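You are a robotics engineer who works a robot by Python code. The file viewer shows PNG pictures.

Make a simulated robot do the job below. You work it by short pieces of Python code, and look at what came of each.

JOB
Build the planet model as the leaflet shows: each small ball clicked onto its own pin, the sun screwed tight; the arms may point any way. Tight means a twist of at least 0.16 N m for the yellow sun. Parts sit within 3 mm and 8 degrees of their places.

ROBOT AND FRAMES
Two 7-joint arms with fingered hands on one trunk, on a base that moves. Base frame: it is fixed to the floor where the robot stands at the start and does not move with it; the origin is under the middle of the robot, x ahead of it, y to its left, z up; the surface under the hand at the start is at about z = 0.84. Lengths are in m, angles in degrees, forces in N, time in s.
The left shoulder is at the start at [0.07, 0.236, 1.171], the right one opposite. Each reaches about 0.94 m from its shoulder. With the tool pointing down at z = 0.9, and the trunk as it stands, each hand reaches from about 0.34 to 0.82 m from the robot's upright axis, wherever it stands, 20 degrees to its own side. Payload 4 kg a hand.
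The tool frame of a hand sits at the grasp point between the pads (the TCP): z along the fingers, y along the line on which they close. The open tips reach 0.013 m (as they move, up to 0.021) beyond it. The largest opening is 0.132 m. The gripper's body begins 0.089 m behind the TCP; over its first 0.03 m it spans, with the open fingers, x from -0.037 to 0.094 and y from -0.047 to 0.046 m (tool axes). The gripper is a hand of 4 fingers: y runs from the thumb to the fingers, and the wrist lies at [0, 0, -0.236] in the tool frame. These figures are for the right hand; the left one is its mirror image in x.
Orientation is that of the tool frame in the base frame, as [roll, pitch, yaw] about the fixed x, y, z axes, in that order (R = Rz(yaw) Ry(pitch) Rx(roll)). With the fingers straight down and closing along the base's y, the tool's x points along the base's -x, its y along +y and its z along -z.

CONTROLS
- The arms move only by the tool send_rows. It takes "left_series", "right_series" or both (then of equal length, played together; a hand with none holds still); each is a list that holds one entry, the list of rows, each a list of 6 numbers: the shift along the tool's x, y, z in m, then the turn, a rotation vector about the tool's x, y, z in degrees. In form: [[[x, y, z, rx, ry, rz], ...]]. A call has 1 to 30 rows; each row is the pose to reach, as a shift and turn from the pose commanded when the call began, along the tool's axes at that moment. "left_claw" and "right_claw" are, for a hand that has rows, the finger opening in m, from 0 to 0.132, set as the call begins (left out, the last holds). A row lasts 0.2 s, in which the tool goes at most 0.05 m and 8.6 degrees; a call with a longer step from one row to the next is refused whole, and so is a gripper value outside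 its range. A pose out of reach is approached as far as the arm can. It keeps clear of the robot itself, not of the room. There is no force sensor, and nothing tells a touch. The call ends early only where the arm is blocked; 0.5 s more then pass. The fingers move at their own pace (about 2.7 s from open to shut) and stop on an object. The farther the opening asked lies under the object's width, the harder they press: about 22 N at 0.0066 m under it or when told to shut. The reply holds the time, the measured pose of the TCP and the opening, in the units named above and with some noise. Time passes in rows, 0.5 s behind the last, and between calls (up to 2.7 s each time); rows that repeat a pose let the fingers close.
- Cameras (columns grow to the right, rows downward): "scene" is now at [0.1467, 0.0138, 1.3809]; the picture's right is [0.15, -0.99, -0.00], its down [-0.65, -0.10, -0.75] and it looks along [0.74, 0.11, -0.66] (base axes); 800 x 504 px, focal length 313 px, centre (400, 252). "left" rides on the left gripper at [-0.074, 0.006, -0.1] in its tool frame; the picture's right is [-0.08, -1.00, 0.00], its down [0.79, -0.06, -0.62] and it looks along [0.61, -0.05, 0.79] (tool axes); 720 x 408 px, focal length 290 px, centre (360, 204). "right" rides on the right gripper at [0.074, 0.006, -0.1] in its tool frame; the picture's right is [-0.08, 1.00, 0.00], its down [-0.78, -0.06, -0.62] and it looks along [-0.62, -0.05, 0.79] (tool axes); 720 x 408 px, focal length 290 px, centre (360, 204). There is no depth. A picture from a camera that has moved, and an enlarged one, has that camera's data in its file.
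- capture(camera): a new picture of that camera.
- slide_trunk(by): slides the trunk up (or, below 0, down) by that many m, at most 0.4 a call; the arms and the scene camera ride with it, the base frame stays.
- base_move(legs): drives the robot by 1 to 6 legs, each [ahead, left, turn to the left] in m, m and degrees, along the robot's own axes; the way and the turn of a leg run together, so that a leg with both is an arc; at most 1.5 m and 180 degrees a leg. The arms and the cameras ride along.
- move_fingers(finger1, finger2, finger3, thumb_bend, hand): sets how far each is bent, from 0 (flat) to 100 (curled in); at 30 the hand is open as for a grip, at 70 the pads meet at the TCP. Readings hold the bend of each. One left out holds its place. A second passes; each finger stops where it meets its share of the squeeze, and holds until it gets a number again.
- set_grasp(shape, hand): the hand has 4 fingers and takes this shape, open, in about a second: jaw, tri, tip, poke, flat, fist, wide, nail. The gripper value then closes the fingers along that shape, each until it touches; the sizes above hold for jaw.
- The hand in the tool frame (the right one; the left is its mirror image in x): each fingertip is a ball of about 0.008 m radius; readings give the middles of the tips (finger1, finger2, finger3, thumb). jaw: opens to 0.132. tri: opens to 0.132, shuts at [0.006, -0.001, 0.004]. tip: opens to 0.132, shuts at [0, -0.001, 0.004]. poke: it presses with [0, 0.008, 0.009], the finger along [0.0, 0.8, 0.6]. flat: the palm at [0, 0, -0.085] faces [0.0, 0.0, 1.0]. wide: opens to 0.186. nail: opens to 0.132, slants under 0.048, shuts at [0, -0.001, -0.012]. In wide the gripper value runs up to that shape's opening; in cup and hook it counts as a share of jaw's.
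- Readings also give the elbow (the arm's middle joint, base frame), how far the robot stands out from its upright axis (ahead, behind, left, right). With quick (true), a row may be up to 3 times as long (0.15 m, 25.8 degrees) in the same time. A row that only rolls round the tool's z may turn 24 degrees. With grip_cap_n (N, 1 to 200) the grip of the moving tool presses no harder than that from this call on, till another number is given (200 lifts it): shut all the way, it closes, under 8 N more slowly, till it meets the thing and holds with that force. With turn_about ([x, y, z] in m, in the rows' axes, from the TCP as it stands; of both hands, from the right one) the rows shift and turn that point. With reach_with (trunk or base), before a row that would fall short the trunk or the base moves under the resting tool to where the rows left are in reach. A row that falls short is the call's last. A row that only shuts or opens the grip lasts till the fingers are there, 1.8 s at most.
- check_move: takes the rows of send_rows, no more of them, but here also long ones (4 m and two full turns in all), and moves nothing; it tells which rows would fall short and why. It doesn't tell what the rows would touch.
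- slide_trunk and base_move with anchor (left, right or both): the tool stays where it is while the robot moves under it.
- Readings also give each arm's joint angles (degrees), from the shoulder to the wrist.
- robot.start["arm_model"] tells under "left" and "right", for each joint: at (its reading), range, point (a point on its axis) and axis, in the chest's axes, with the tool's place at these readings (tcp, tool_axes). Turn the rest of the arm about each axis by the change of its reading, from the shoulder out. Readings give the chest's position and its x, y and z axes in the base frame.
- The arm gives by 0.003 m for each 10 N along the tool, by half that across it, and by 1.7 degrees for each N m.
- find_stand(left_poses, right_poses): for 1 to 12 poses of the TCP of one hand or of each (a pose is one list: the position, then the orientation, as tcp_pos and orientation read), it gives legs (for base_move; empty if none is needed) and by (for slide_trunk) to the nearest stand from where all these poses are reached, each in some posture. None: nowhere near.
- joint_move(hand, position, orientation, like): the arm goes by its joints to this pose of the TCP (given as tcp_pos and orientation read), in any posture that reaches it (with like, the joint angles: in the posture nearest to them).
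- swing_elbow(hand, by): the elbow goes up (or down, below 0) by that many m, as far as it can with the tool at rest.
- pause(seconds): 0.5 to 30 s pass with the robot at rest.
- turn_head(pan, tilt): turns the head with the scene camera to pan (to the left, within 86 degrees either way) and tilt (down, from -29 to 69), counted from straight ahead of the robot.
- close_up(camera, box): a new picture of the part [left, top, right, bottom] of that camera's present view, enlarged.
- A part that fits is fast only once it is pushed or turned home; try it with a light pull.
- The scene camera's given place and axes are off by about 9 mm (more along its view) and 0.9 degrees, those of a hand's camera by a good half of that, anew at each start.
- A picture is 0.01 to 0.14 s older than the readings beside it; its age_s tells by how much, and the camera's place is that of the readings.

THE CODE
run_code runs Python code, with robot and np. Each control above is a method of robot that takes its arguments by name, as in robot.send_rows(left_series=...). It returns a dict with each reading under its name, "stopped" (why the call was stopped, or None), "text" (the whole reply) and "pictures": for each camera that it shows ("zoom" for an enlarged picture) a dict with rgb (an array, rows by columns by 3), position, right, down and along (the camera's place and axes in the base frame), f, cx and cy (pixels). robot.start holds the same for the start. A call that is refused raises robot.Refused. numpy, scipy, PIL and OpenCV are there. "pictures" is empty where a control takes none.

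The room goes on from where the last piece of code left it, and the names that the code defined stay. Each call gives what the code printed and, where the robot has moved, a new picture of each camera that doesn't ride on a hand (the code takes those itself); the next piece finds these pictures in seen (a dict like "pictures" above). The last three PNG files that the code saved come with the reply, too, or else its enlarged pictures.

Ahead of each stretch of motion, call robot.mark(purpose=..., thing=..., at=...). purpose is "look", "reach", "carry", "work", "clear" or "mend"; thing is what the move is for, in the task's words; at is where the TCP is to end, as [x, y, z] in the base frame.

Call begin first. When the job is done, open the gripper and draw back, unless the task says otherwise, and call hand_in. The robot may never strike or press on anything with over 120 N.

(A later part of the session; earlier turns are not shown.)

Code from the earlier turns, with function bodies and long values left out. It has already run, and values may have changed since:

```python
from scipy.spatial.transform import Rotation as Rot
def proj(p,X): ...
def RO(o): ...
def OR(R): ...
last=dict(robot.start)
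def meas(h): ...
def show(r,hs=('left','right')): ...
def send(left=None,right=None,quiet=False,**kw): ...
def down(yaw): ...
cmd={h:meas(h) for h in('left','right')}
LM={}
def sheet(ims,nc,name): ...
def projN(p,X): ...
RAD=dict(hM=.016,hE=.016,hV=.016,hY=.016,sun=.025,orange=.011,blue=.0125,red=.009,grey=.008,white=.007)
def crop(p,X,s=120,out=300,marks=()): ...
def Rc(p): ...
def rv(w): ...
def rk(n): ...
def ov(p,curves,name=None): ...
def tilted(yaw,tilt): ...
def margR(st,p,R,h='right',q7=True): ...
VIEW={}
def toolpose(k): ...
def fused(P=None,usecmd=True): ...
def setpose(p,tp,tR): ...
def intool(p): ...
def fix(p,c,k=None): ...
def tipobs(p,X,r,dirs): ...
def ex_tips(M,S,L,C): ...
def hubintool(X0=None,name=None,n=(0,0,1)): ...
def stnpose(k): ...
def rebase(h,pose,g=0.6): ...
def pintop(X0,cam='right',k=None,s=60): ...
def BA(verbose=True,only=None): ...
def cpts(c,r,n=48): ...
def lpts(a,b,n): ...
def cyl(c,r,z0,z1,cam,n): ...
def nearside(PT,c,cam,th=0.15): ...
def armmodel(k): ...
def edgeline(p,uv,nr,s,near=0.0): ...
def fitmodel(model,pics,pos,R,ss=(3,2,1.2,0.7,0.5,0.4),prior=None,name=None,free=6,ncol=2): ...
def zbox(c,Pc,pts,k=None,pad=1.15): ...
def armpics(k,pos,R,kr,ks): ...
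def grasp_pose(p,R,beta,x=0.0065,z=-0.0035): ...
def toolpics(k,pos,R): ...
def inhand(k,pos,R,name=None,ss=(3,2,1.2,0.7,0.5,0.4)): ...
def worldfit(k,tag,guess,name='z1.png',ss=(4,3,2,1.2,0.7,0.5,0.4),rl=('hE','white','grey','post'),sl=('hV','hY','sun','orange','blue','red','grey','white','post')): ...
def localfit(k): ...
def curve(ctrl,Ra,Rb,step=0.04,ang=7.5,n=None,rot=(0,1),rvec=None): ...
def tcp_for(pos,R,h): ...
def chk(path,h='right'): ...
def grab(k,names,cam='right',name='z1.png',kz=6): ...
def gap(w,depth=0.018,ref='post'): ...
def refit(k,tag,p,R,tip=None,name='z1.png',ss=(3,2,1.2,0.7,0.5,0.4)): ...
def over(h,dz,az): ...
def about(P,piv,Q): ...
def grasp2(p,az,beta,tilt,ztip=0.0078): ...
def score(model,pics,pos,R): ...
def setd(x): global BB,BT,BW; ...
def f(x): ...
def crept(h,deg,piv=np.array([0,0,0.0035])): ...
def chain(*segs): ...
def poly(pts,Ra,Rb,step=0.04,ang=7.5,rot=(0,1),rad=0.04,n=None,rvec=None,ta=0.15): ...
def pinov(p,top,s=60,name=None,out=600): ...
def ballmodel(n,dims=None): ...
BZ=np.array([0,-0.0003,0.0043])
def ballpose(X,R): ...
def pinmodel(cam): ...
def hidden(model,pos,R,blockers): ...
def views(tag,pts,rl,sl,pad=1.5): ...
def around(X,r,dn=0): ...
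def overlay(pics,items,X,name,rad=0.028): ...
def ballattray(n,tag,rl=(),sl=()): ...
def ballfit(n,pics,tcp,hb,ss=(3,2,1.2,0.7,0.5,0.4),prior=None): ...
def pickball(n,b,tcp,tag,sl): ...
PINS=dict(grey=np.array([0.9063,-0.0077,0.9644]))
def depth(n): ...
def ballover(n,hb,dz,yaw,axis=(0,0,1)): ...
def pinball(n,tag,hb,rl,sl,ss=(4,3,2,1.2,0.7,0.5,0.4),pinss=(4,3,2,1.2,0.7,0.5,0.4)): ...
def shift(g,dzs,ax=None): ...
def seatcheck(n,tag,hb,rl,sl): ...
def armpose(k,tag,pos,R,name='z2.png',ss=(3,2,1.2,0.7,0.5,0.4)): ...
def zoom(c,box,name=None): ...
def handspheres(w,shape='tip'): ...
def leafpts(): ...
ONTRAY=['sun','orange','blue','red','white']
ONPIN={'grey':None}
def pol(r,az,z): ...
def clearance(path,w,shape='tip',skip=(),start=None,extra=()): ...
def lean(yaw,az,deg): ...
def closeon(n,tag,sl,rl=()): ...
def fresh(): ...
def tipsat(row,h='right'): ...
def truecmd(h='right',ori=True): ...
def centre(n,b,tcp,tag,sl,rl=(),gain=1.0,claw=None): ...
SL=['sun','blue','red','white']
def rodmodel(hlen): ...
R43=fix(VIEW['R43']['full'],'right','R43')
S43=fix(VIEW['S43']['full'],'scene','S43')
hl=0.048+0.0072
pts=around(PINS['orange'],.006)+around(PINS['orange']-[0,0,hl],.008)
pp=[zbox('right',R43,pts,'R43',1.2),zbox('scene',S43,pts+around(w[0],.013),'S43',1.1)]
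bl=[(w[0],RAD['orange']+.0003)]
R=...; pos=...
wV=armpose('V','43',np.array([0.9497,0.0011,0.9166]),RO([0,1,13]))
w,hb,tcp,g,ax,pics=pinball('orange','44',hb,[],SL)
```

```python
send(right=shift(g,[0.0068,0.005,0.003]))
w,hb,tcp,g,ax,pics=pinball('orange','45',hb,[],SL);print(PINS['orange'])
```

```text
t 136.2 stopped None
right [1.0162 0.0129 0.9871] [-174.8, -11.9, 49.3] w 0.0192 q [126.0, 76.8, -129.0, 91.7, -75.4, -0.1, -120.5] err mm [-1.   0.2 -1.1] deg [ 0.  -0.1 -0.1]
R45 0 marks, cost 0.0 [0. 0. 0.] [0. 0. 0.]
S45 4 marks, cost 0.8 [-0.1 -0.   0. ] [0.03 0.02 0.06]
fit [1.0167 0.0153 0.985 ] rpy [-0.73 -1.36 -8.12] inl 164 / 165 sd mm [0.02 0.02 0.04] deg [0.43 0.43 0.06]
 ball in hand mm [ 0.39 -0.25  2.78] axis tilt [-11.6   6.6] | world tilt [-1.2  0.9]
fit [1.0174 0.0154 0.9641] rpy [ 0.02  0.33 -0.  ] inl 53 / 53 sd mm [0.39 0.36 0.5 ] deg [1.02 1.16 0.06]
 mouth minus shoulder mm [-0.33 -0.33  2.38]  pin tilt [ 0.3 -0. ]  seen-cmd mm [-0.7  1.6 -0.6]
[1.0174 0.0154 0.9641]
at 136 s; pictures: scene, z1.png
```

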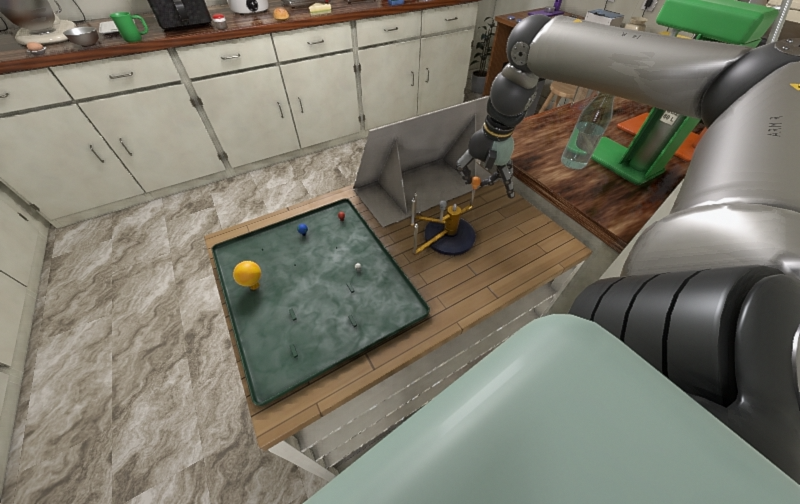

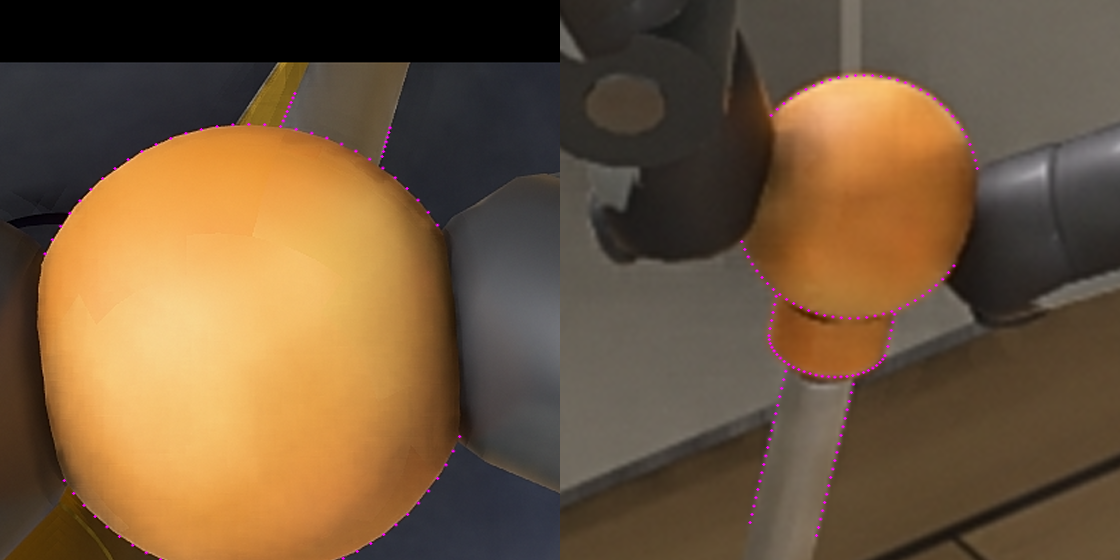

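```python
PINS['orange']=np.array([1.0170,0.0156,0.9642])
robot.mark(purpose='work',thing='orange ball',at=[1.017,0.0129,0.984])
c0=cmd['right']
send(right=shift(g*[.5,.5,1],[0.0008,-0.001,-0.0028,-0.004]))
w,hb,tcp=seatcheck('orange','46',hb,[],SL)
```

```text
t 137.2 stopped None
right [1.0185 0.0127 0.9845] [-174.7, -12.0, 49.3] w 0.0192 q [125.4, 76.9, -129.1, 91.5, -74.6, -0.2, -120.7] err mm [ 1.2 -0.1  2.7] deg [ 0.2 -0.1 -0.1]
R46 0 marks, cost 0.0 [0. 0. 0.] [0. 0. 0.]
S46 4 marks, cost 0.5 [-0.1  0.1  0. ] [0.03 0.02 0.07]
fit [1.0185 0.0153 0.9816] rpy [-0.27  1.36 -8.08] inl 144 / 167 sd mm [0.02 0.02 0.04] deg [0.46 0.49 0.06]
 ball in hand mm [ 0.45 -0.06  2.55] axis tilt [-12.8   4.2] | world tilt [1.4 0.1]
 mouth minus earlier shoulder mm [ 1.08 -0.28 -1.13]  seen-cmd mm [0.8 1.6 2.2]
at 137 s; pictures: scene, z1.png
```

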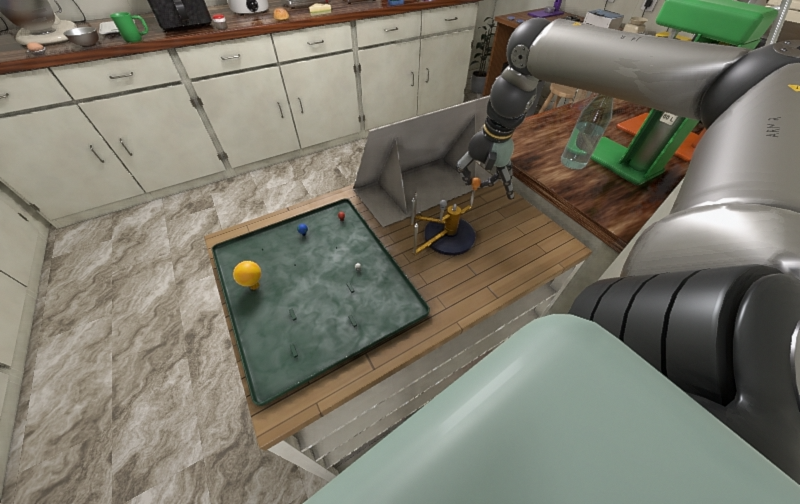

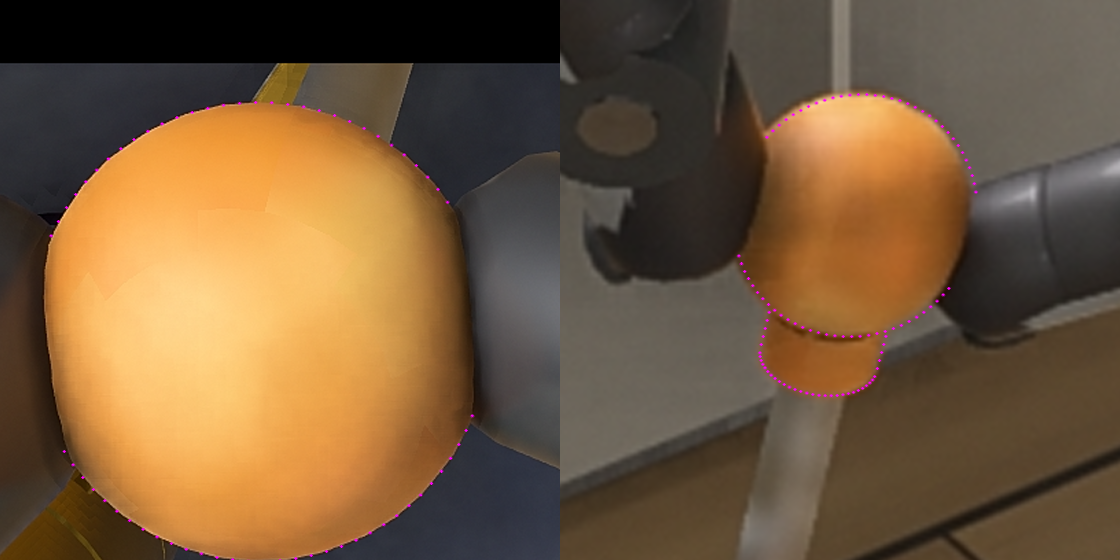

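```python
cs=(cmd['right'][0]+[0,0,0.004],cmd['right'][1])
send(right=[(cs[0]+[0,0,d],cs[1]) for d in (0,0.003)])
w,hb,tcp=seatcheck('orange','47',hb,[],SL)
```

```text
t 137.8 stopped None
right [1.0147 0.0127 0.9884] [-174.8, -11.8, 49.3] w 0.0191 q [125.8, 76.8, -128.7, 91.8, -75.5, -0.1, -120.5] err mm [-2.6 -0.1 -0.4] deg [-0.1 -0.1 -0.1]
R47 0 marks, cost 0.0 [0. 0. 0.] [0. 0. 0.]
S47 4 marks, cost 0.6 [-0.1  0.   0. ] [0.03 0.02 0.07]
fit [1.015  0.0145 0.9853] rpy [-2.33 -1.59 -8.09] inl 160 / 165 sd mm [0.02 0.02 0.04] deg [0.48 0.46 0.06]
 ball in hand mm [-0.15 -0.2   3.45] axis tilt [-12.8   7.6] | world tilt [-1.2  2.5]
 mouth minus earlier shoulder mm [-1.59 -1.88  2.58]  seen-cmd mm [-2.3  0.9 -0.1]
at 138 s; pictures: scene, z1.png
```

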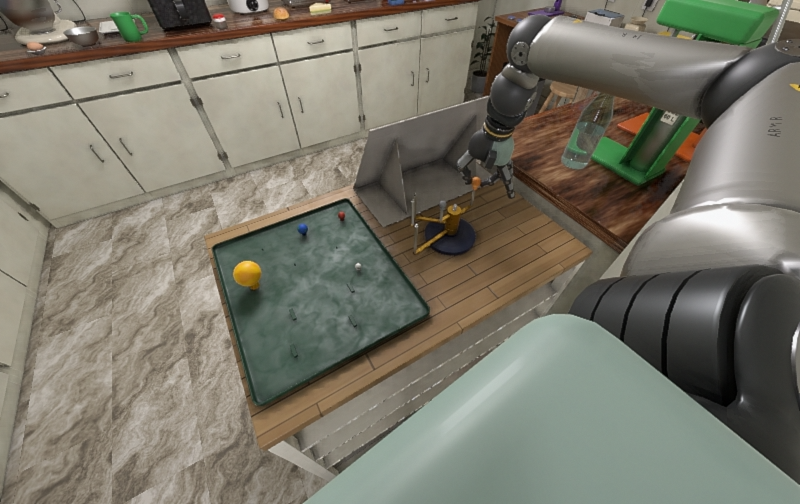

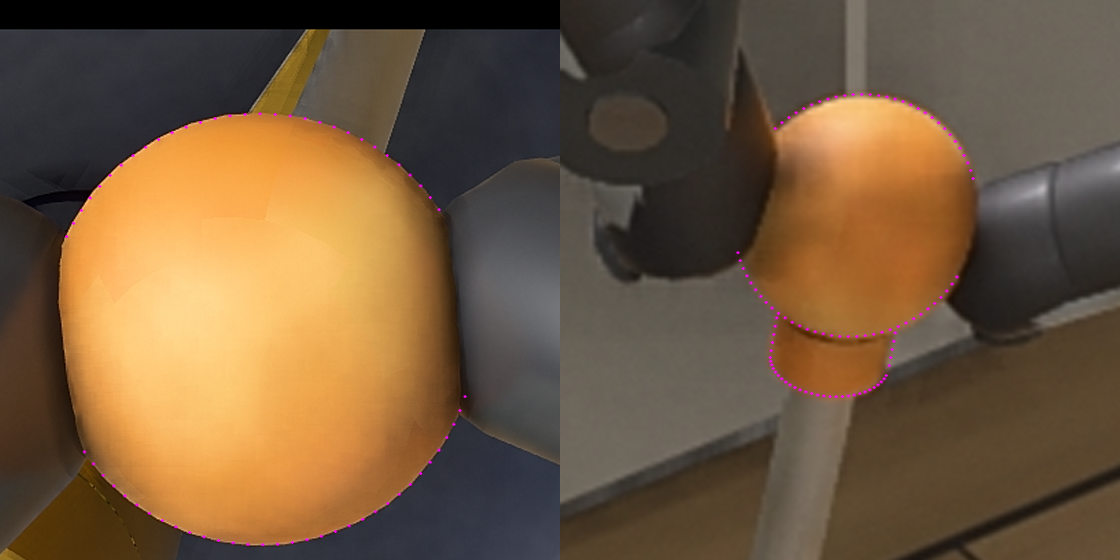

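```python
robot.mark(purpose='clear',thing='orange ball',at=[1.017,0.013,1.04])
send(right=[(cs[0]+[0,0,0.0003],cs[1])],quiet=True)
send(right=[cmd['right']],right_claw=0.040)
ONPIN['orange']=1 if isinstance(ONPIN,dict) else None
print(ONPIN)
truecmd()
c=cmd['right']
Rw=down(50);Pw=ballpose(LM['white'],Rw)[0];print(Pw)
path=poly([c[0],c[0]+[-0.005,-0.004,0.075],[0.80,-0.03,1.06],Pw+[0,0,0.07],Pw+[0,0,0.012]],c[1],Rw,rot=(0.15,0.85),rad=0.05)
clearance(path,0.04);chk(path)
# the poses at the pins
for n,yaw in(('white',50),('white',40),('white',60),('blue',50),('blue',35),('blue',60),('red',50),('red',30)):
    P=ballover(n,(BZ,down(yaw).inv()),-0.003,yaw);print(n,yaw,P[0]);clearance([P],2*RAD[n]+.016,start=(P[0]+[0,0,.05],P[1]),skip=('pin '+n,n))
```

```text
t 140.0 stopped None
right [1.017  0.0125 0.9857] [-174.8, -11.8, 49.3] w 0.0414 q [125.5, 76.8, -128.7, 91.7, -75.2, -0.2, -120.6] err mm [-0.3 -0.3 -0.4] deg [-0.1 -0.1 -0.1]
{'grey': None, 'orange': 1}
true cmd minus tracked mm [-0.   0.2  0.1] deg [ 0.   -0.    0.01]
[0.6882 0.0137 0.863 ]
clear mm (row, sphere): {'orange': (6, 0, 6), 'pin red': (10, 11, 22), 'white': (14, 14, 10), 'pin orange': (21, 0, 10), 'post': (55, 0, 6)}
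15 rows: every row is in reach
white 50 [0.8581 0.047  0.9802]
clear mm (row, sphere): {'grey': (-4, 0, 14), 'pin grey': (6, 0, 14), 'leaflet': (26, 0, 0), 'pin blue': (26, 0, 10), 'post': (26, 0, 22)}
white 40 [0.8581 0.047  0.9802]
clear mm (row, sphere): {'grey': (5, 0, 20), 'pin grey': (13, 0, 20), 'pin blue': (24, 0, 6), 'post': (27, 0, 20), 'leaflet': (36, 0, 0)}
white 60 [0.8581 0.047  0.9802]
clear mm (row, sphere): {'grey': (-8, 0, 14), 'pin grey': (3, 0, 14), 'leaflet': (17, 0, 0), 'pin blue': (23, 0, 10), 'post': (31, 0, 22)}
blue 50 [0.8776 0.068  0.9832]
clear mm (row, sphere): {'grey': (1, 0, 14), 'leaflet': (5, 0, 0), 'pin grey': (12, 0, 14), 'orange': (27, 0, 21), 'pin white': (29, 0, 6)}
blue 35 [0.8776 0.0679 0.9832]
clear mm (row, sphere): {'grey': (-15, 0, 14), 'pin grey': (4, 0, 14), 'leaflet': (21, 0, 0), 'pin white': (26, 0, 10), 'post': (27, 0, 20)}
blue 60 [0.8777 0.068  0.9832]
clear mm (row, sphere): {'leaflet': (-4, 0, 0), 'grey': (15, 0, 14), 'pin grey': (24, 0, 14), 'orange': (25, 0, 21), 'pin white': (26, 0, 6)}
red 50 [ 0.8207 -0.0279  0.9774]
clear mm (row, sphere): {'grey': (36, 0, 20), 'pin grey': (42, 0, 20), 'pin white': (68, 0, 6), 'post': (74, 0, 20), 'pin blue': (97, 0, 6)}
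red 30 [ 0.8206 -0.0279  0.9774]
clear mm (row, sphere): {'pin white': (59, 0, 6), 'grey': (63, 0, 20), 'pin grey': (68, 0, 20), 'pin blue': (87, 0, 7), 'post': (100, 0, 20)}
at 140 s; pictures: scene
```

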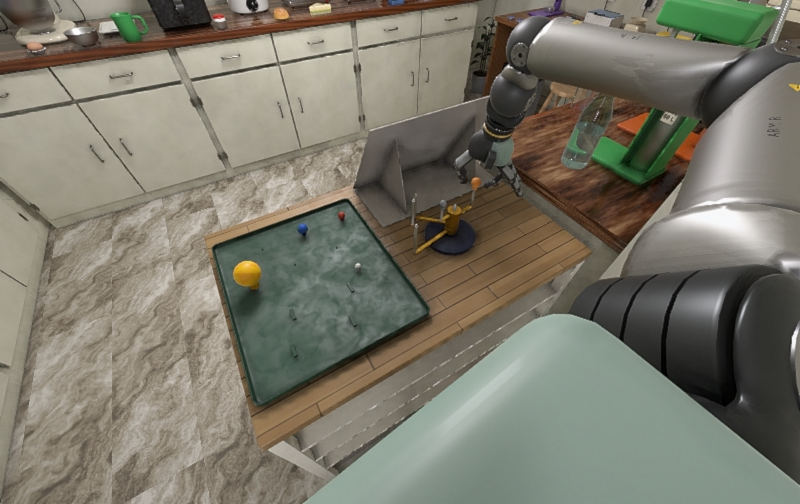

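```python
C,rr=handspheres(0.03,'tip')
for i,(a,b) in enumerate(zip(C,rr)):print(i,np.round(a*1e3),round(b*1e3))
print(last['right_fingertips'],last['right_bend'])
import io,contextlib
def qclear(*a,**k):
    s=io.StringIO()
    with contextlib.redirect_stdout(s): v=clearance(*a,**k)
    return v,s.getvalue().strip()[24:]
for n in('white','blue'):
    if n=='blue':ONPIN['white']=1
    for yaw in range(-20,121,10):
        P=ballover(n,(BZ,down(yaw).inv()),-0.003,yaw);print(n,yaw,qclear([P],2*RAD[n]+.016,start=(P[0]+[0,0,.05],P[1]),skip=('pin '+n,n))[1])
del ONPIN['white']
```

```text
0 [  80.    6. -108.] 25
1 [  50.    0. -120.] 16
2 [   0.    0. -125.] 50
3 [   0.    0. -190.] 45
4 [   0.    0. -236.] 55
5 [ -40.    0. -105.] 22
6 [  0. -25.   4.] 10
7 [  0. -38. -16.] 13
8 [  0. -53. -45.] 14
9 [  0. -30. -85.] 15
10 [ 0. 23.  5.] 9
11 [  0.  36. -12.] 11
12 [  0.  49. -40.] 12
13 [  0.  35. -85.] 12
14 [-23.  77.   4.] 9
15 [-23. 103. -12.] 9
16 [-23.  92.  -3.] 9
17 [-23.  75. -25.] 11
18 [-23.  66. -48.] 12
19 [-23.  40. -85.] 12
20 [23. 77.  4.] 9
21 [ 23. 103. -12.] 9
22 [23. 92. -3.] 9
23 [ 23.  75. -25.] 11
24 [ 23.  66. -48.] 12
25 [ 23.  40. -85.] 12
[[0.0235, 0.0964, -0.0067], [-0.0003, 0.0284, 0.0047], [-0.0233, 0.1008, -0.0115], [0.0002, -0.0303, 0.0032]] [7.0, 58.0, 3.0, 57.0]
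white -20 {'pin blue': (5, 0, 6), 'pin red': (10, 0, 14), 'grey': (41, 0, 20), 'pin grey': (47, 0, 20), 'leaflet': (58, 0, 2)}
white -10 {'pin red': (4, 0, 14), 'pin blue': (7, 0, 6), 'grey': (29, 0, 20), 'pin grey': (35, 0, 20), 'leaflet': (57, 0, 8)}
white 0 {'pin red': (10, 0, 14), 'pin blue': (11, 0, 6), 'grey': (16, 0, 20), 'pin grey': (23, 0, 20), 'leaflet': (56, 0, 8)}
white 10 {'grey': (4, 0, 20), 'pin grey': (12, 0, 20), 'pin blue': (14, 0, 6), 'pin red': (21, 0, 14), 'post': (56, 0, 20)}
white 20 {'grey': (-7, 0, 20), 'pin grey': (4, 0, 20), 'pin blue': (18, 0, 6), 'pin red': (33, 0, 14), 'post': (44, 0, 20)}
white 30 {'grey': (-6, 0, 20), 'pin grey': (5, 0, 20), 'pin blue': (21, 0, 6), 'post': (34, 0, 20), 'pin red': (46, 0, 14)}
white 40 {'grey': (5, 0, 20), 'pin grey': (13, 0, 20), 'pin blue': (24, 0, 6), 'post': (27, 0, 20), 'leaflet': (36, 0, 0)}
white 50 {'grey': (-4, 0, 14), 'pin grey': (6, 0, 14), 'leaflet': (26, 0, 0), 'pin blue': (26, 0, 10), 'post': (26, 0, 22)}
white 60 {'grey': (-8, 0, 14), 'pin grey': (3, 0, 14), 'leaflet': (17, 0, 0), 'pin blue': (23, 0, 10), 'post': (31, 0, 22)}
white 70 {'grey': (1, 0, 14), 'pin grey': (10, 0, 14), 'leaflet': (10, 0, 0), 'pin blue': (20, 0, 10), 'post': (28, 0, 16)}
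white 80 {'leaflet': (6, 0, 0), 'grey': (13, 0, 14), 'pin blue': (16, 0, 10), 'pin grey': (21, 0, 14), 'post': (26, 0, 14)}
white 90 {'leaflet': (3, 0, 0), 'pin blue': (13, 0, 10), 'grey': (26, 0, 14), 'post': (29, 0, 14), 'pin grey': (33, 0, 14)}
white 100 {'leaflet': (4, 0, 0), 'pin blue': (10, 0, 10), 'post': (38, 0, 14), 'grey': (38, 0, 14), 'orange': (40, 0, 15)}
white 110 {'leaflet': (6, 0, 0), 'pin blue': (7, 0, 10), 'post': (49, 0, 14), 'grey': (50, 0, 10), 'orange': (50, 0, 15)}
white 120 {'pin blue': (4, 0, 10), 'leaflet': (11, 0, 0), 'pin red': (51, 0, 7), 'grey': (54, 0, 10), 'pin grey': (60, 0, 10)}
blue -20 {'white': (-4, 0, 10), 'pin white': (4, 0, 10), 'grey': (16, 0, 20), 'pin red': (19, 0, 16), 'pin grey': (24, 0, 20)}
blue -10 {'white': (0, 0, 10), 'grey': (2, 0, 20), 'pin white': (8, 0, 10), 'pin grey': (12, 0, 20), 'pin red': (21, 0, 16)}
blue 0 {'grey': (-12, 0, 20), 'pin grey': (4, 0, 20), 'white': (5, 0, 10), 'pin white': (12, 0, 10), 'pin red': (31, 0, 16)}
blue 10 {'grey': (-8, 0, 20), 'pin grey': (6, 0, 20), 'white': (10, 0, 10), 'pin white': (16, 0, 10), 'leaflet': (34, 0, 8)}
blue 20 {'grey': (5, 0, 20), 'white': (14, 0, 10), 'pin grey': (15, 0, 20), 'pin white': (20, 0, 10), 'post': (29, 0, 20)}
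blue 30 {'grey': (-8, 0, 14), 'pin grey': (6, 0, 14), 'white': (19, 0, 10), 'pin white': (24, 0, 10), 'post': (26, 0, 20)}
blue 40 {'grey': (-13, 0, 14), 'pin grey': (4, 0, 14), 'leaflet': (16, 0, 0), 'white': (23, 0, 10), 'pin white': (28, 0, 10)}
blue 50 {'grey': (1, 0, 14), 'leaflet': (5, 0, 0), 'pin grey': (12, 0, 14), 'white': (24, 0, 6), 'orange': (27, 0, 21)}
blue 60 {'leaflet': (-4, 0, 0), 'grey': (15, 0, 14), 'white': (20, 0, 6), 'pin grey': (24, 0, 14), 'orange': (25, 0, 21)}
blue 70 {'leaflet': (-10, 0, 0), 'white': (15, 0, 6), 'pin white': (22, 0, 6), 'post': (27, 0, 14), 'grey': (29, 0, 14)}
blue 80 {'leaflet': (-15, 0, 0), 'white': (11, 0, 6), 'pin white': (18, 0, 6), 'orange': (24, 0, 15), 'post': (34, 0, 14)}
blue 90 {'leaflet': (-17, 0, 0), 'white': (6, 0, 6), 'pin white': (13, 0, 6), 'orange': (27, 0, 15), 'pin orange': (44, 0, 15)}
blue 100 {'leaflet': (-16, 0, 0), 'white': (1, 0, 6), 'pin white': (9, 0, 6), 'orange': (39, 0, 15), 'pin orange': (54, 0, 15)}
blue 110 {'leaflet': (-15, 0, 0), 'white': (-3, 0, 6), 'pin white': (5, 0, 6), 'orange': (55, 0, 15), 'grey': (67, 0, 6)}
blue 120 {'leaflet': (-10, 0, 0), 'white': (-8, 0, 6), 'pin white': (2, 0, 6), 'grey': (62, 0, 6), 'pin grey': (69, 0, 6)}
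at 140 s; pictures: none, as the robot has not moved
```

```python
grab('S48',SL,'scene',name=None);localfit('S48')
full=fix(VIEW['S48']['full'],'scene','S48')
z=zbox('scene',full,[np.array([x,y,0.85]) for x in(0.60,0.79) for y in(-0.10,0.06)],'S48',1.0)
from PIL import Image,ImageDraw
im=Image.fromarray(z['rgb']);d=ImageDraw.Draw(im)
for x in np.arange(0.60,0.801,0.02):
    for y in np.arange(-0.12,0.081,0.02):
        u,v=proj(z,np.array([x,y,0.8456]));d.ellipse([u-1.5,v-1.5,u+1.5,v+1.5],fill=(255,0,255))
        if abs(round(x*100)%10)==0 or abs(y)<1e-6: d.text((u+3,v),f'{x:.2f},{y:.2f}',fill=(255,255,0))
im.save('z1.png')
```

```text
S48 4 marks, cost 0.7 [-0.1  0.   0. ] [0.04 0.02 0.06]
at 140 s; pictures: z1.png
```

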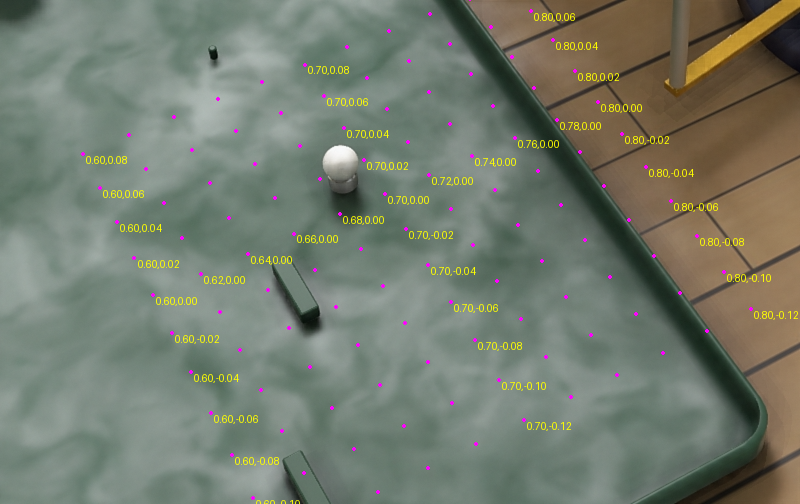

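```python
c=cmd['right']
Rw=lean(35,215,6);Pw=ballpose(LM['white'],Rw)[0];print(Pw)
path=poly([c[0],c[0]+[-0.005,-0.004,0.07],[0.80,-0.02,1.05],Pw+[0,0,0.12],Pw+[0,0,0.010]],c[1],Rw,rot=(0.15,0.8),rad=0.05)
cl=clearance(path[1:],0.04,start=path[0])
if chk(path) and cl>0.004:
    robot.mark(purpose='reach',thing='white ball',at=list(np.round(Pw,3)))
    send(right=path,right_claw=0.036)
    b,tcp=ballattray('white','49',sl=SL)
```

```text
[0.6878 0.0134 0.8629]
clear mm (row, sphere): {'orange': (10, 0, 10), 'white': (14, 13, 10), 'pin orange': (29, 0, 10), 'pin red': (42, 9, 20), 'grey': (53, 4, 10)}
15 rows: every row is in reach
t 144.1 stopped None
right [0.6873 0.0142 0.872 ] [-179.9, -6.1, 34.8] w 0.0347 q [103.6, 33.2, -126.1, 97.6, -63.6, 2.4, -56.3] err mm [-0.5  0.8 -0.9] deg [ 0.1 -0.  -0.2]
R49 1 marks, cost 0.9 [-0.3  0.5  0. ] [0. 0. 0.]
S49 2 marks, cost 0.4 [-0.1  0.1  0. ] [0.03 0.03 0.06]
white in tool mm [-1.34  1.59 13.2 ] fit 108
at 144 s; pictures: scene, z1.png
```

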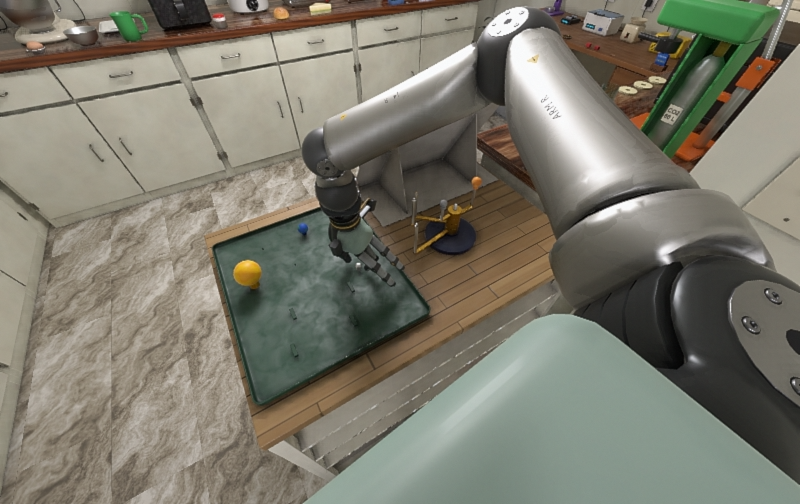

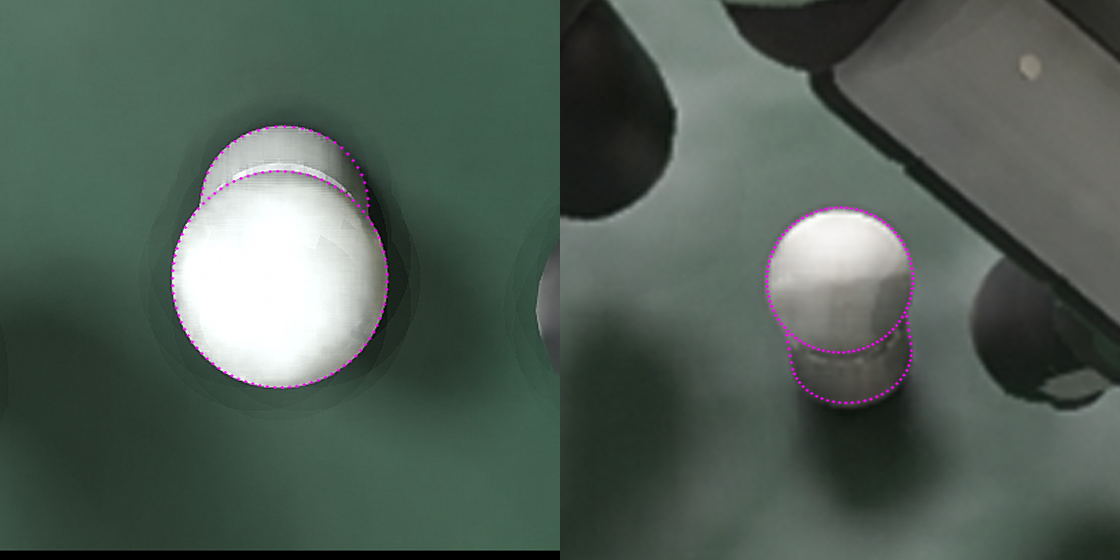

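```python
b2=b+np.array([0.0003,-0.0004,0.0003])
b,tcp=centre('white',b2,tcp,'50',SL,claw=0.023)
show(last,('right',));print(last['right_fingertips'])
```

```text
R50 1 marks, cost 1.4 [-0.8  0.2  0.1] [0. 0. 0.]
S50 2 marks, cost 0.4 [-0.1  0.1  0. ] [0.03 0.03 0.06]
white in tool mm [ 0.19 -0.04  3.52] fit 112
t 144.8 stopped None
right [0.6884 0.0123 0.8627] [-179.9, -6.1, 34.8] w 0.0263 q [102.6, 33.2, -126.4, 97.4, -62.9, 1.6, -56.4] err mm [-0.2  0.2 -1. ] deg [ 0.1 -0.  -0.2]
[[0.0232, 0.1026, -0.0126], [0.0005, 0.0176, 0.0043], [-0.0232, 0.1025, -0.0136], [0.0001, -0.0221, 0.0031]]
at 145 s; pictures: scene, z1.png
```

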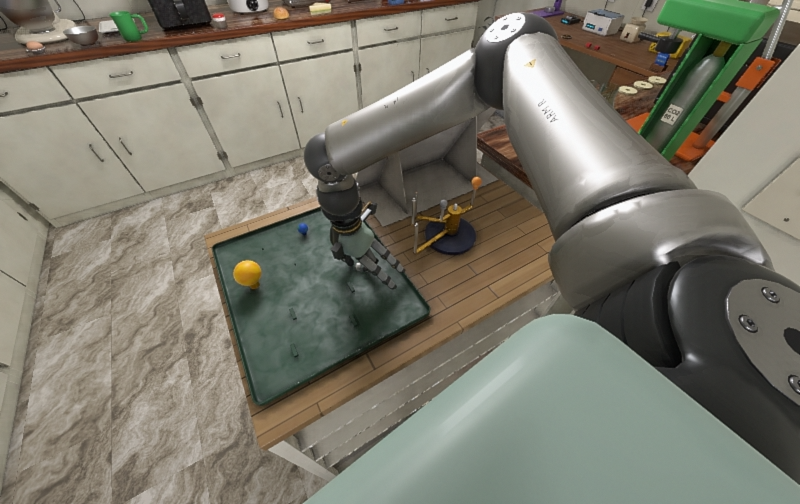

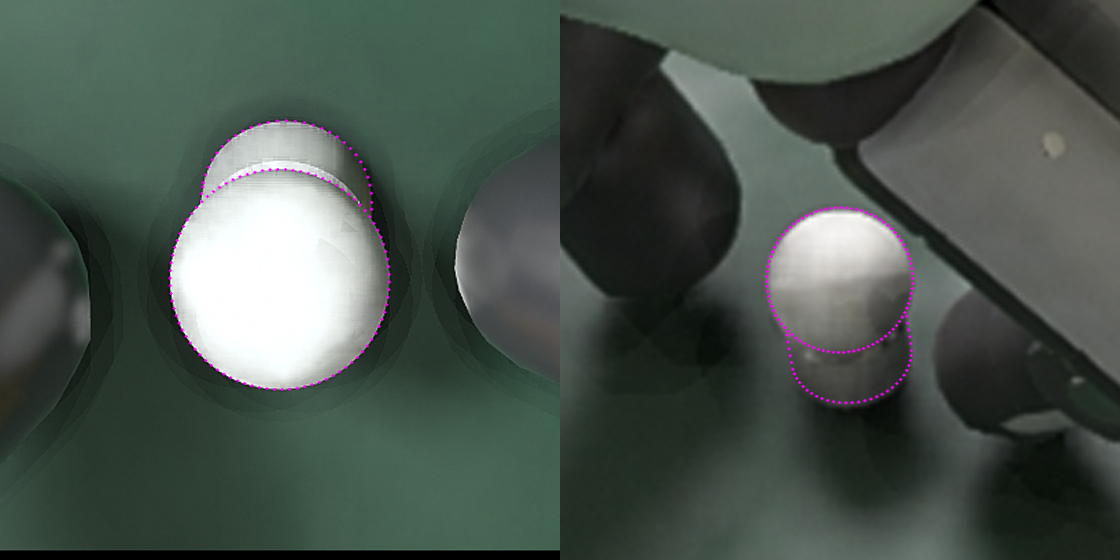

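```python
w,hb,tcp=closeon('white','51',SL)
```

```text
t 146.3 stopped None
right [0.6885 0.012  0.8629] [-179.9, -6.1, 34.8] w 0.0097 q [102.7, 33.3, -126.4, 97.4, -62.9, 1.6, -56.4] err mm [-0.1 -0.1 -0.8] deg [ 0.1 -0.  -0.2]
[[0.0226, 0.0907, -0.003], [-0.0002, 0.0109, 0.0049], [-0.0228, 0.089, -0.001], [0.0002, -0.0145, 0.0026]] [13.0, 69.0, 14.0, 66.0]
R51 0 marks, cost 0.0 [0. 0. 0.] [0. 0. 0.]
S51 2 marks, cost 0.4 [-0.1  0.1  0. ] [0.03 0.02 0.06]
fit [0.6884 0.0135 0.8597] rpy [2.63 2.02 0.07] inl 113 / 136 sd mm [0.03 0.03 0.05] deg [0.2  0.21 0.06]
 ball in hand mm [-0.11 -0.41  2.56] axis tilt [-6.2 -3.3] | world tilt [ 2.  -2.6]
at 146 s; pictures: scene, z1.png
```

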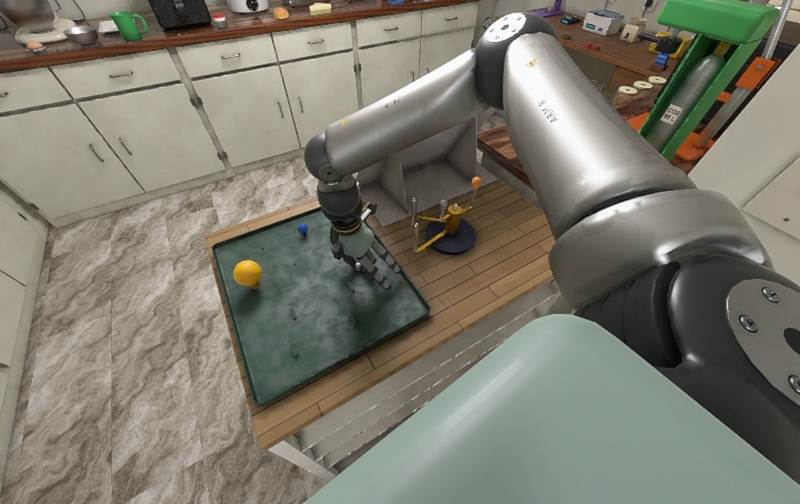

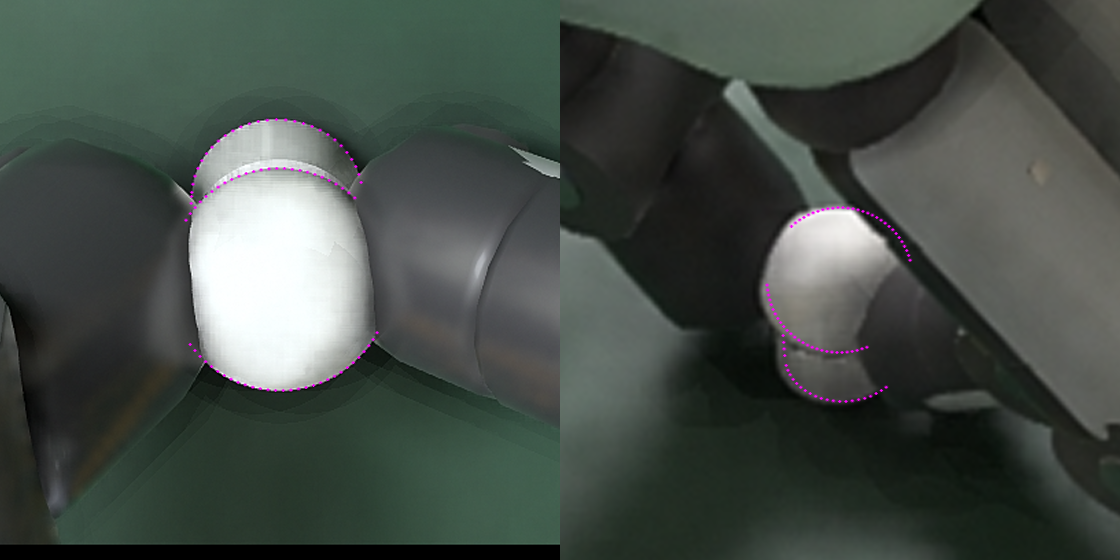

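```python
ONTRAY.remove('white');SL.remove('white')
c=cmd['right']
hb_=(hb[0],hb[1])
# the ball may spring back to the tilt it had before the fingers closed: take the mean
Rn=lean(80,260,6)
hbm=(hb[0],Rot.concatenate([hb[1],c[1].inv()*Rot.from_euler('z',0)]).mean())
P=ballover('white',hbm,0.014,Rn);print(P[0],OR(P[1]))
up=[(c[0]+[0,0,d],c[1]) for d in(0.004,0.012)]
path=up+poly([up[-1][0],c[0]+[0,0,0.09],[0.78,0.02,1.045],P[0]+[-0.003,-0.003,0.04],P[0]],c[1],P[1],rot=(0.1,0.8),rad=0.05,ta=0.12)
cl=clearance(path,0.012)
if chk(path) and cl>0.006:
    robot.mark(purpose='carry',thing='white ball',at=list(np.round(P[0],3)))
    send(right=path)
    w,hb,tcp,g,ax,pics=pinball('white','52',hbm,[],SL,ss=(6,4,3,2,1.2,0.7,0.5,0.4),pinss=(12,8,5,3,2,1.2,0.7,0.5,0.4));print(PINS['white'])
```

```text
[0.8582 0.047  0.9955] [178.3603  -6.1126  80.173 ]
clear mm (row, sphere): {'pin white': (15, 11, 6), 'grey': (17, 11, 14), 'leaflet': (17, 11, 0), 'pin red': (18, 5, 22), 'pin blue': (25, 11, 10)}
12 rows: every row is in reach
t 149.8 stopped None
right [0.8585 0.0482 0.9958] [178.1, -6.2, 79.9] w 0.0092 q [122.9, 52.7, -132.5, 93.6, -71.2, 12.1, -126.7] err mm [0.3 1.2 0.3] deg [ 0.  -0.3 -0.3]
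R52 0 marks, cost 0.0 [0. 0. 0.] [0. 0. 0.]
S52 3 marks, cost 0.5 [-0.1  0.1 -0. ] [0.03 0.01 0.07]
fit [0.8577 0.0496 0.9932] rpy [ 1.05  0.76 44.8 ] inl 150 / 169 sd mm [0.03 0.02 0.04] deg [0.2  0.23 0.06]
 ball in hand mm [ 0.09 -0.45  2.32] axis tilt [-6.1 -3.2] | world tilt [ 1.3 -0.2]
fit [0.8587 0.0473 0.9674] rpy [ 3.15 -1.9  -0.05] inl 114 / 139 sd mm [0.03 0.05 0.07] deg [0.57 0.24 0.06]
 mouth minus shoulder mm [-1.29  2.35 12.87]  pin tilt [-1.9 -3.1]  seen-cmd mm [-0.2  2.2 -0. ]
[0.8587 0.0473 0.9674]
at 150 s; pictures: scene, z1.png
```

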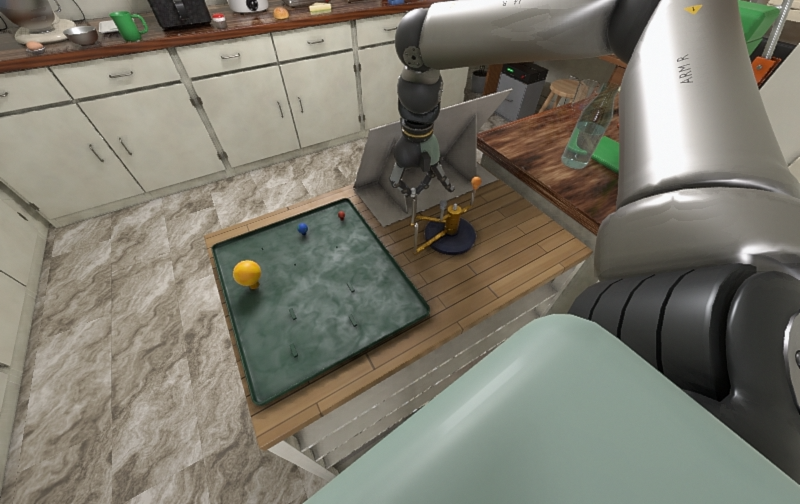

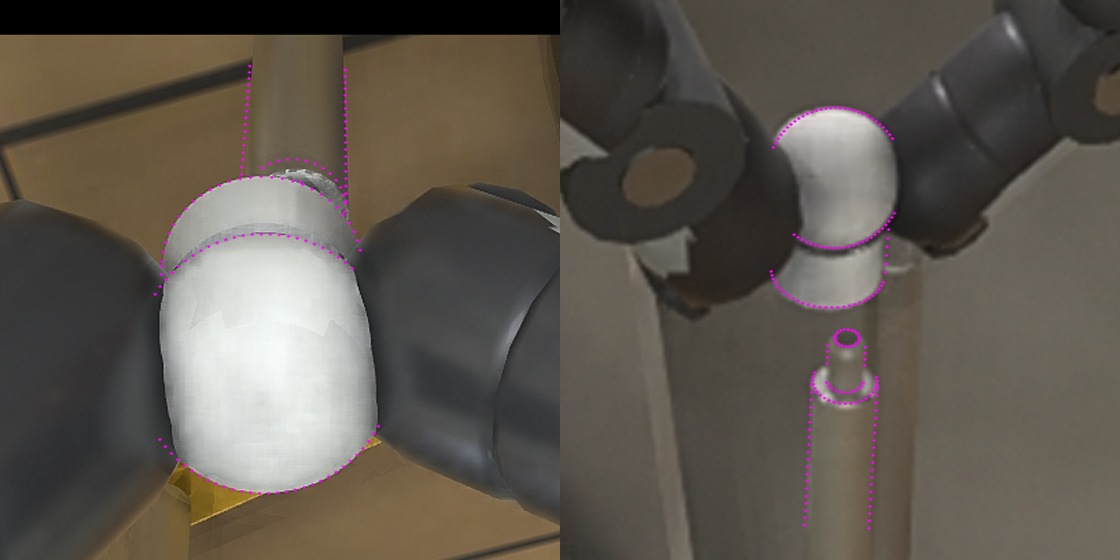

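```python
def blockers(n,w):
    mouth=w[0]+w[1].apply([0,0,-depth(n)])
    return [(w[0],RAD[n]+.0003)]+[(w[0]+w[1].apply([0,0,-depth(n)+d]),.0063) for d in(.003,.006)]+[(mouth+[.004*np.cos(a),.004*np.sin(a),.001],.0025) for a in np.arange(0,6.28,.6)]
def refitpin(n,w,pics,ts=(-.003,-.0015,0,.0015,.003),ss=(3,2,1.2,.7,.5,.4)):
    bl=blockers(n,w);d=PINS[n]-pics[1]['position'];d/=np.linalg.norm(d);out=[]
    for t in ts:
        pos,R=PINS[n]+d*t,RO([0,0,0])
        out.append(fitmodel(hidden(pinmodel,pos,R,bl),pics,pos,R,ss=ss,prior=[.005,.005,.003,.015,.015,.001]))
    return out
o=refitpin('white',w,pics)
```

```text
fit [0.8593 0.0484 0.9659] rpy [ 0.42 -0.15 -0.  ] inl 95 / 113 sd mm [0.13 0.21 0.25] deg [0.63 0.4  0.06]
fit [0.8592 0.0482 0.9661] rpy [ 0.52 -0.42 -0.  ] inl 100 / 118 sd mm [0.09 0.16 0.19] deg [0.59 0.31 0.06]
fit [0.8587 0.0473 0.9673] rpy [ 1.57 -1.43 -0.02] inl 102 / 139 sd mm [0.03 0.05 0.07] deg [0.53 0.21 0.06]
fit [0.859  0.0478 0.9667] rpy [ 1.2  -0.72 -0.01] inl 112 / 140 sd mm [0.03 0.05 0.07] deg [0.48 0.2  0.06]
fit [0.859  0.0478 0.9667] rpy [ 1.29 -0.74 -0.01] inl 119 / 146 sd mm [0.03 0.05 0.07] deg [0.47 0.18 0.06]
at 150 s; pictures: none, as the robot has not moved
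```

```python
bl=blockers('white',w);ims=[]
for k in(0,4):
    pos,R=o[k];p=dict(pics[0]);a=p['rgb'].astype(float);p['rgb']=np.clip((a-50)*2.6,0,255).astype(np.uint8)
    P_,T_=pinmodel(R.inv().apply(p['position']-pos));U=projN(p,R.apply(P_)+pos)
    ims.append(crop(p,pos+[0,0,-.003],0.012*p['f']/np.linalg.norm(pos-p['position']),560,[U]))
sheet(ims,2,'z1.png')
```

```text
at 150 s; pictures: z1.png
```

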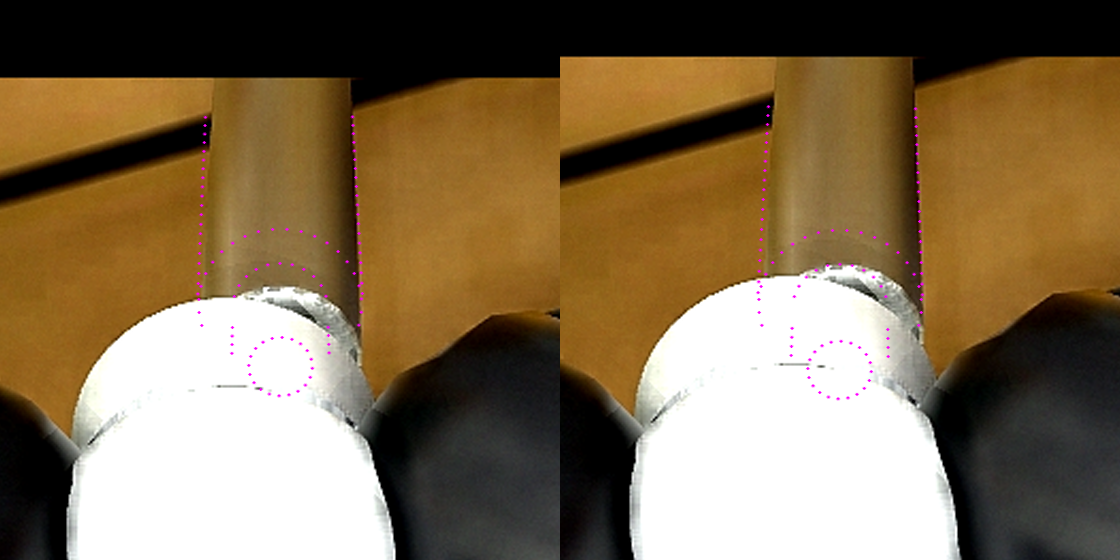

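```python
PINS['white']=np.array([0.8587,0.0474,0.9672])
g=np.array([-1.35,2.0,12.9])*1e-3
send(right=shift(g,[0.0105,0.008]))
w,hb,tcp,g,ax,pics=pinball('white','53',hb,[],SL,pinss=(2,1.2,0.7,0.5,0.4));print(PINS['white'])
```

```text
t 150.5 stopped None
right [0.8599 0.0465 0.9902] [178.1, -6.2, 79.9] w 0.0092 q [122.5, 53.2, -132.7, 94.0, -70.8, 11.6, -126.8] err mm [ 0.4  1.5 -0.4] deg [ 0.  -0.3 -0.3]
R53 0 marks, cost 0.0 [0. 0. 0.] [0. 0. 0.]
S53 3 marks, cost 0.5 [-0.1  0.1 -0. ] [0.03 0.02 0.07]
fit [0.8598 0.0474 0.9873] rpy [ 1.18  0.76 44.77] inl 158 / 169 sd mm [0.03 0.02 0.03] deg [0.19 0.22 0.06]
 ball in hand mm [-0.1  -0.45  2.62] axis tilt [-6.  -3.3] | world tilt [ 1.4 -0.3]
fit [0.8586 0.047  0.9675] rpy [ 2.23 -0.98 -0.02] inl 79 / 87 sd mm [0.05 0.04 0.07] deg [0.7  0.27 0.06]
 mouth minus shoulder mm [0.86 0.44 6.9 ]  pin tilt [-1.  -2.2]  seen-cmd mm [ 0.6  2.2 -0.6]
[0.8586 0.047  0.9675]
at 151 s; pictures: scene, z1.png
```

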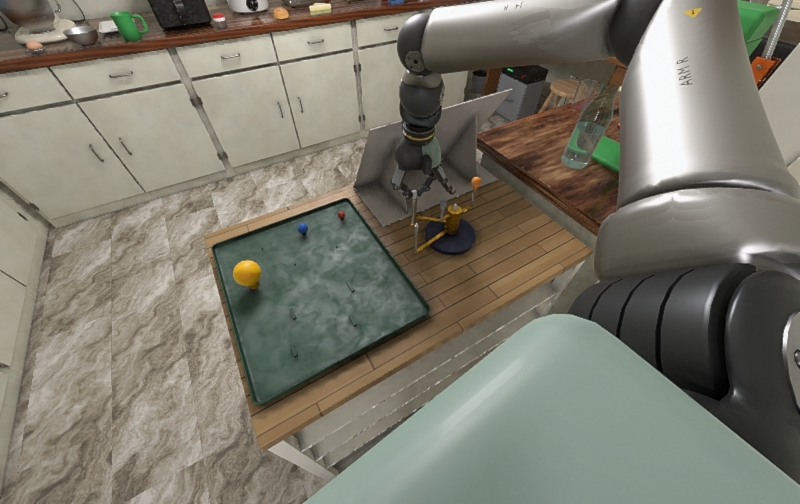

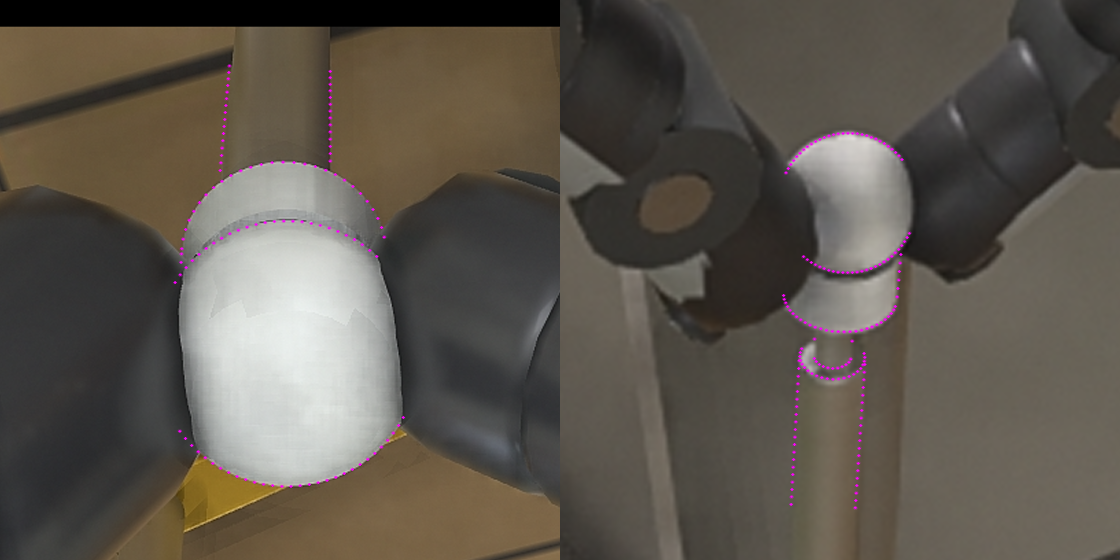

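```python
g=np.array([0.65,0.15,7.2])*1e-3
send(right=shift(g,[0.0065,0.0045,0.003]))
w,hb,tcp,g,ax,pics=pinball('white','54',hb,[],SL,pinss=(2,1.2,0.7,0.5,0.4));print(PINS['white'])
```

```text
t 151.5 stopped None
right [0.8597 0.0458 0.9871] [178.1, -6.2, 79.9] w 0.0092 q [122.1, 53.3, -132.6, 94.3, -70.4, 11.2, -126.5] err mm [0.8 1.  0.7] deg [ 0.  -0.3 -0.3]
R54 0 marks, cost 0.0 [0. 0. 0.] [0. 0. 0.]
S54 3 marks, cost 0.5 [-0.1  0.1 -0. ] [0.03 0.02 0.07]
fit [0.8586 0.0467 0.9833] rpy [-2.41 -0.46 44.84] inl 123 / 155 sd mm [0.04 0.03 0.04] deg [0.22 0.29 0.06]
 ball in hand mm [-0.16 -1.2   3.14] axis tilt [-7.1  0.3] | world tilt [-2.   1.4]
fit [0.8599 0.0489 0.9667] rpy [ 1.51 -0.49 -0.  ] inl 38 / 43 sd mm [0.15 0.32 0.37] deg [1.2  0.55 0.06]
 mouth minus shoulder mm [-0.84 -2.56  3.74]  pin tilt [-0.5 -1.5]  seen-cmd mm [0.7 1.5 0.1]
[0.8599 0.0489 0.9667]
at 152 s; pictures: scene, z1.png
```

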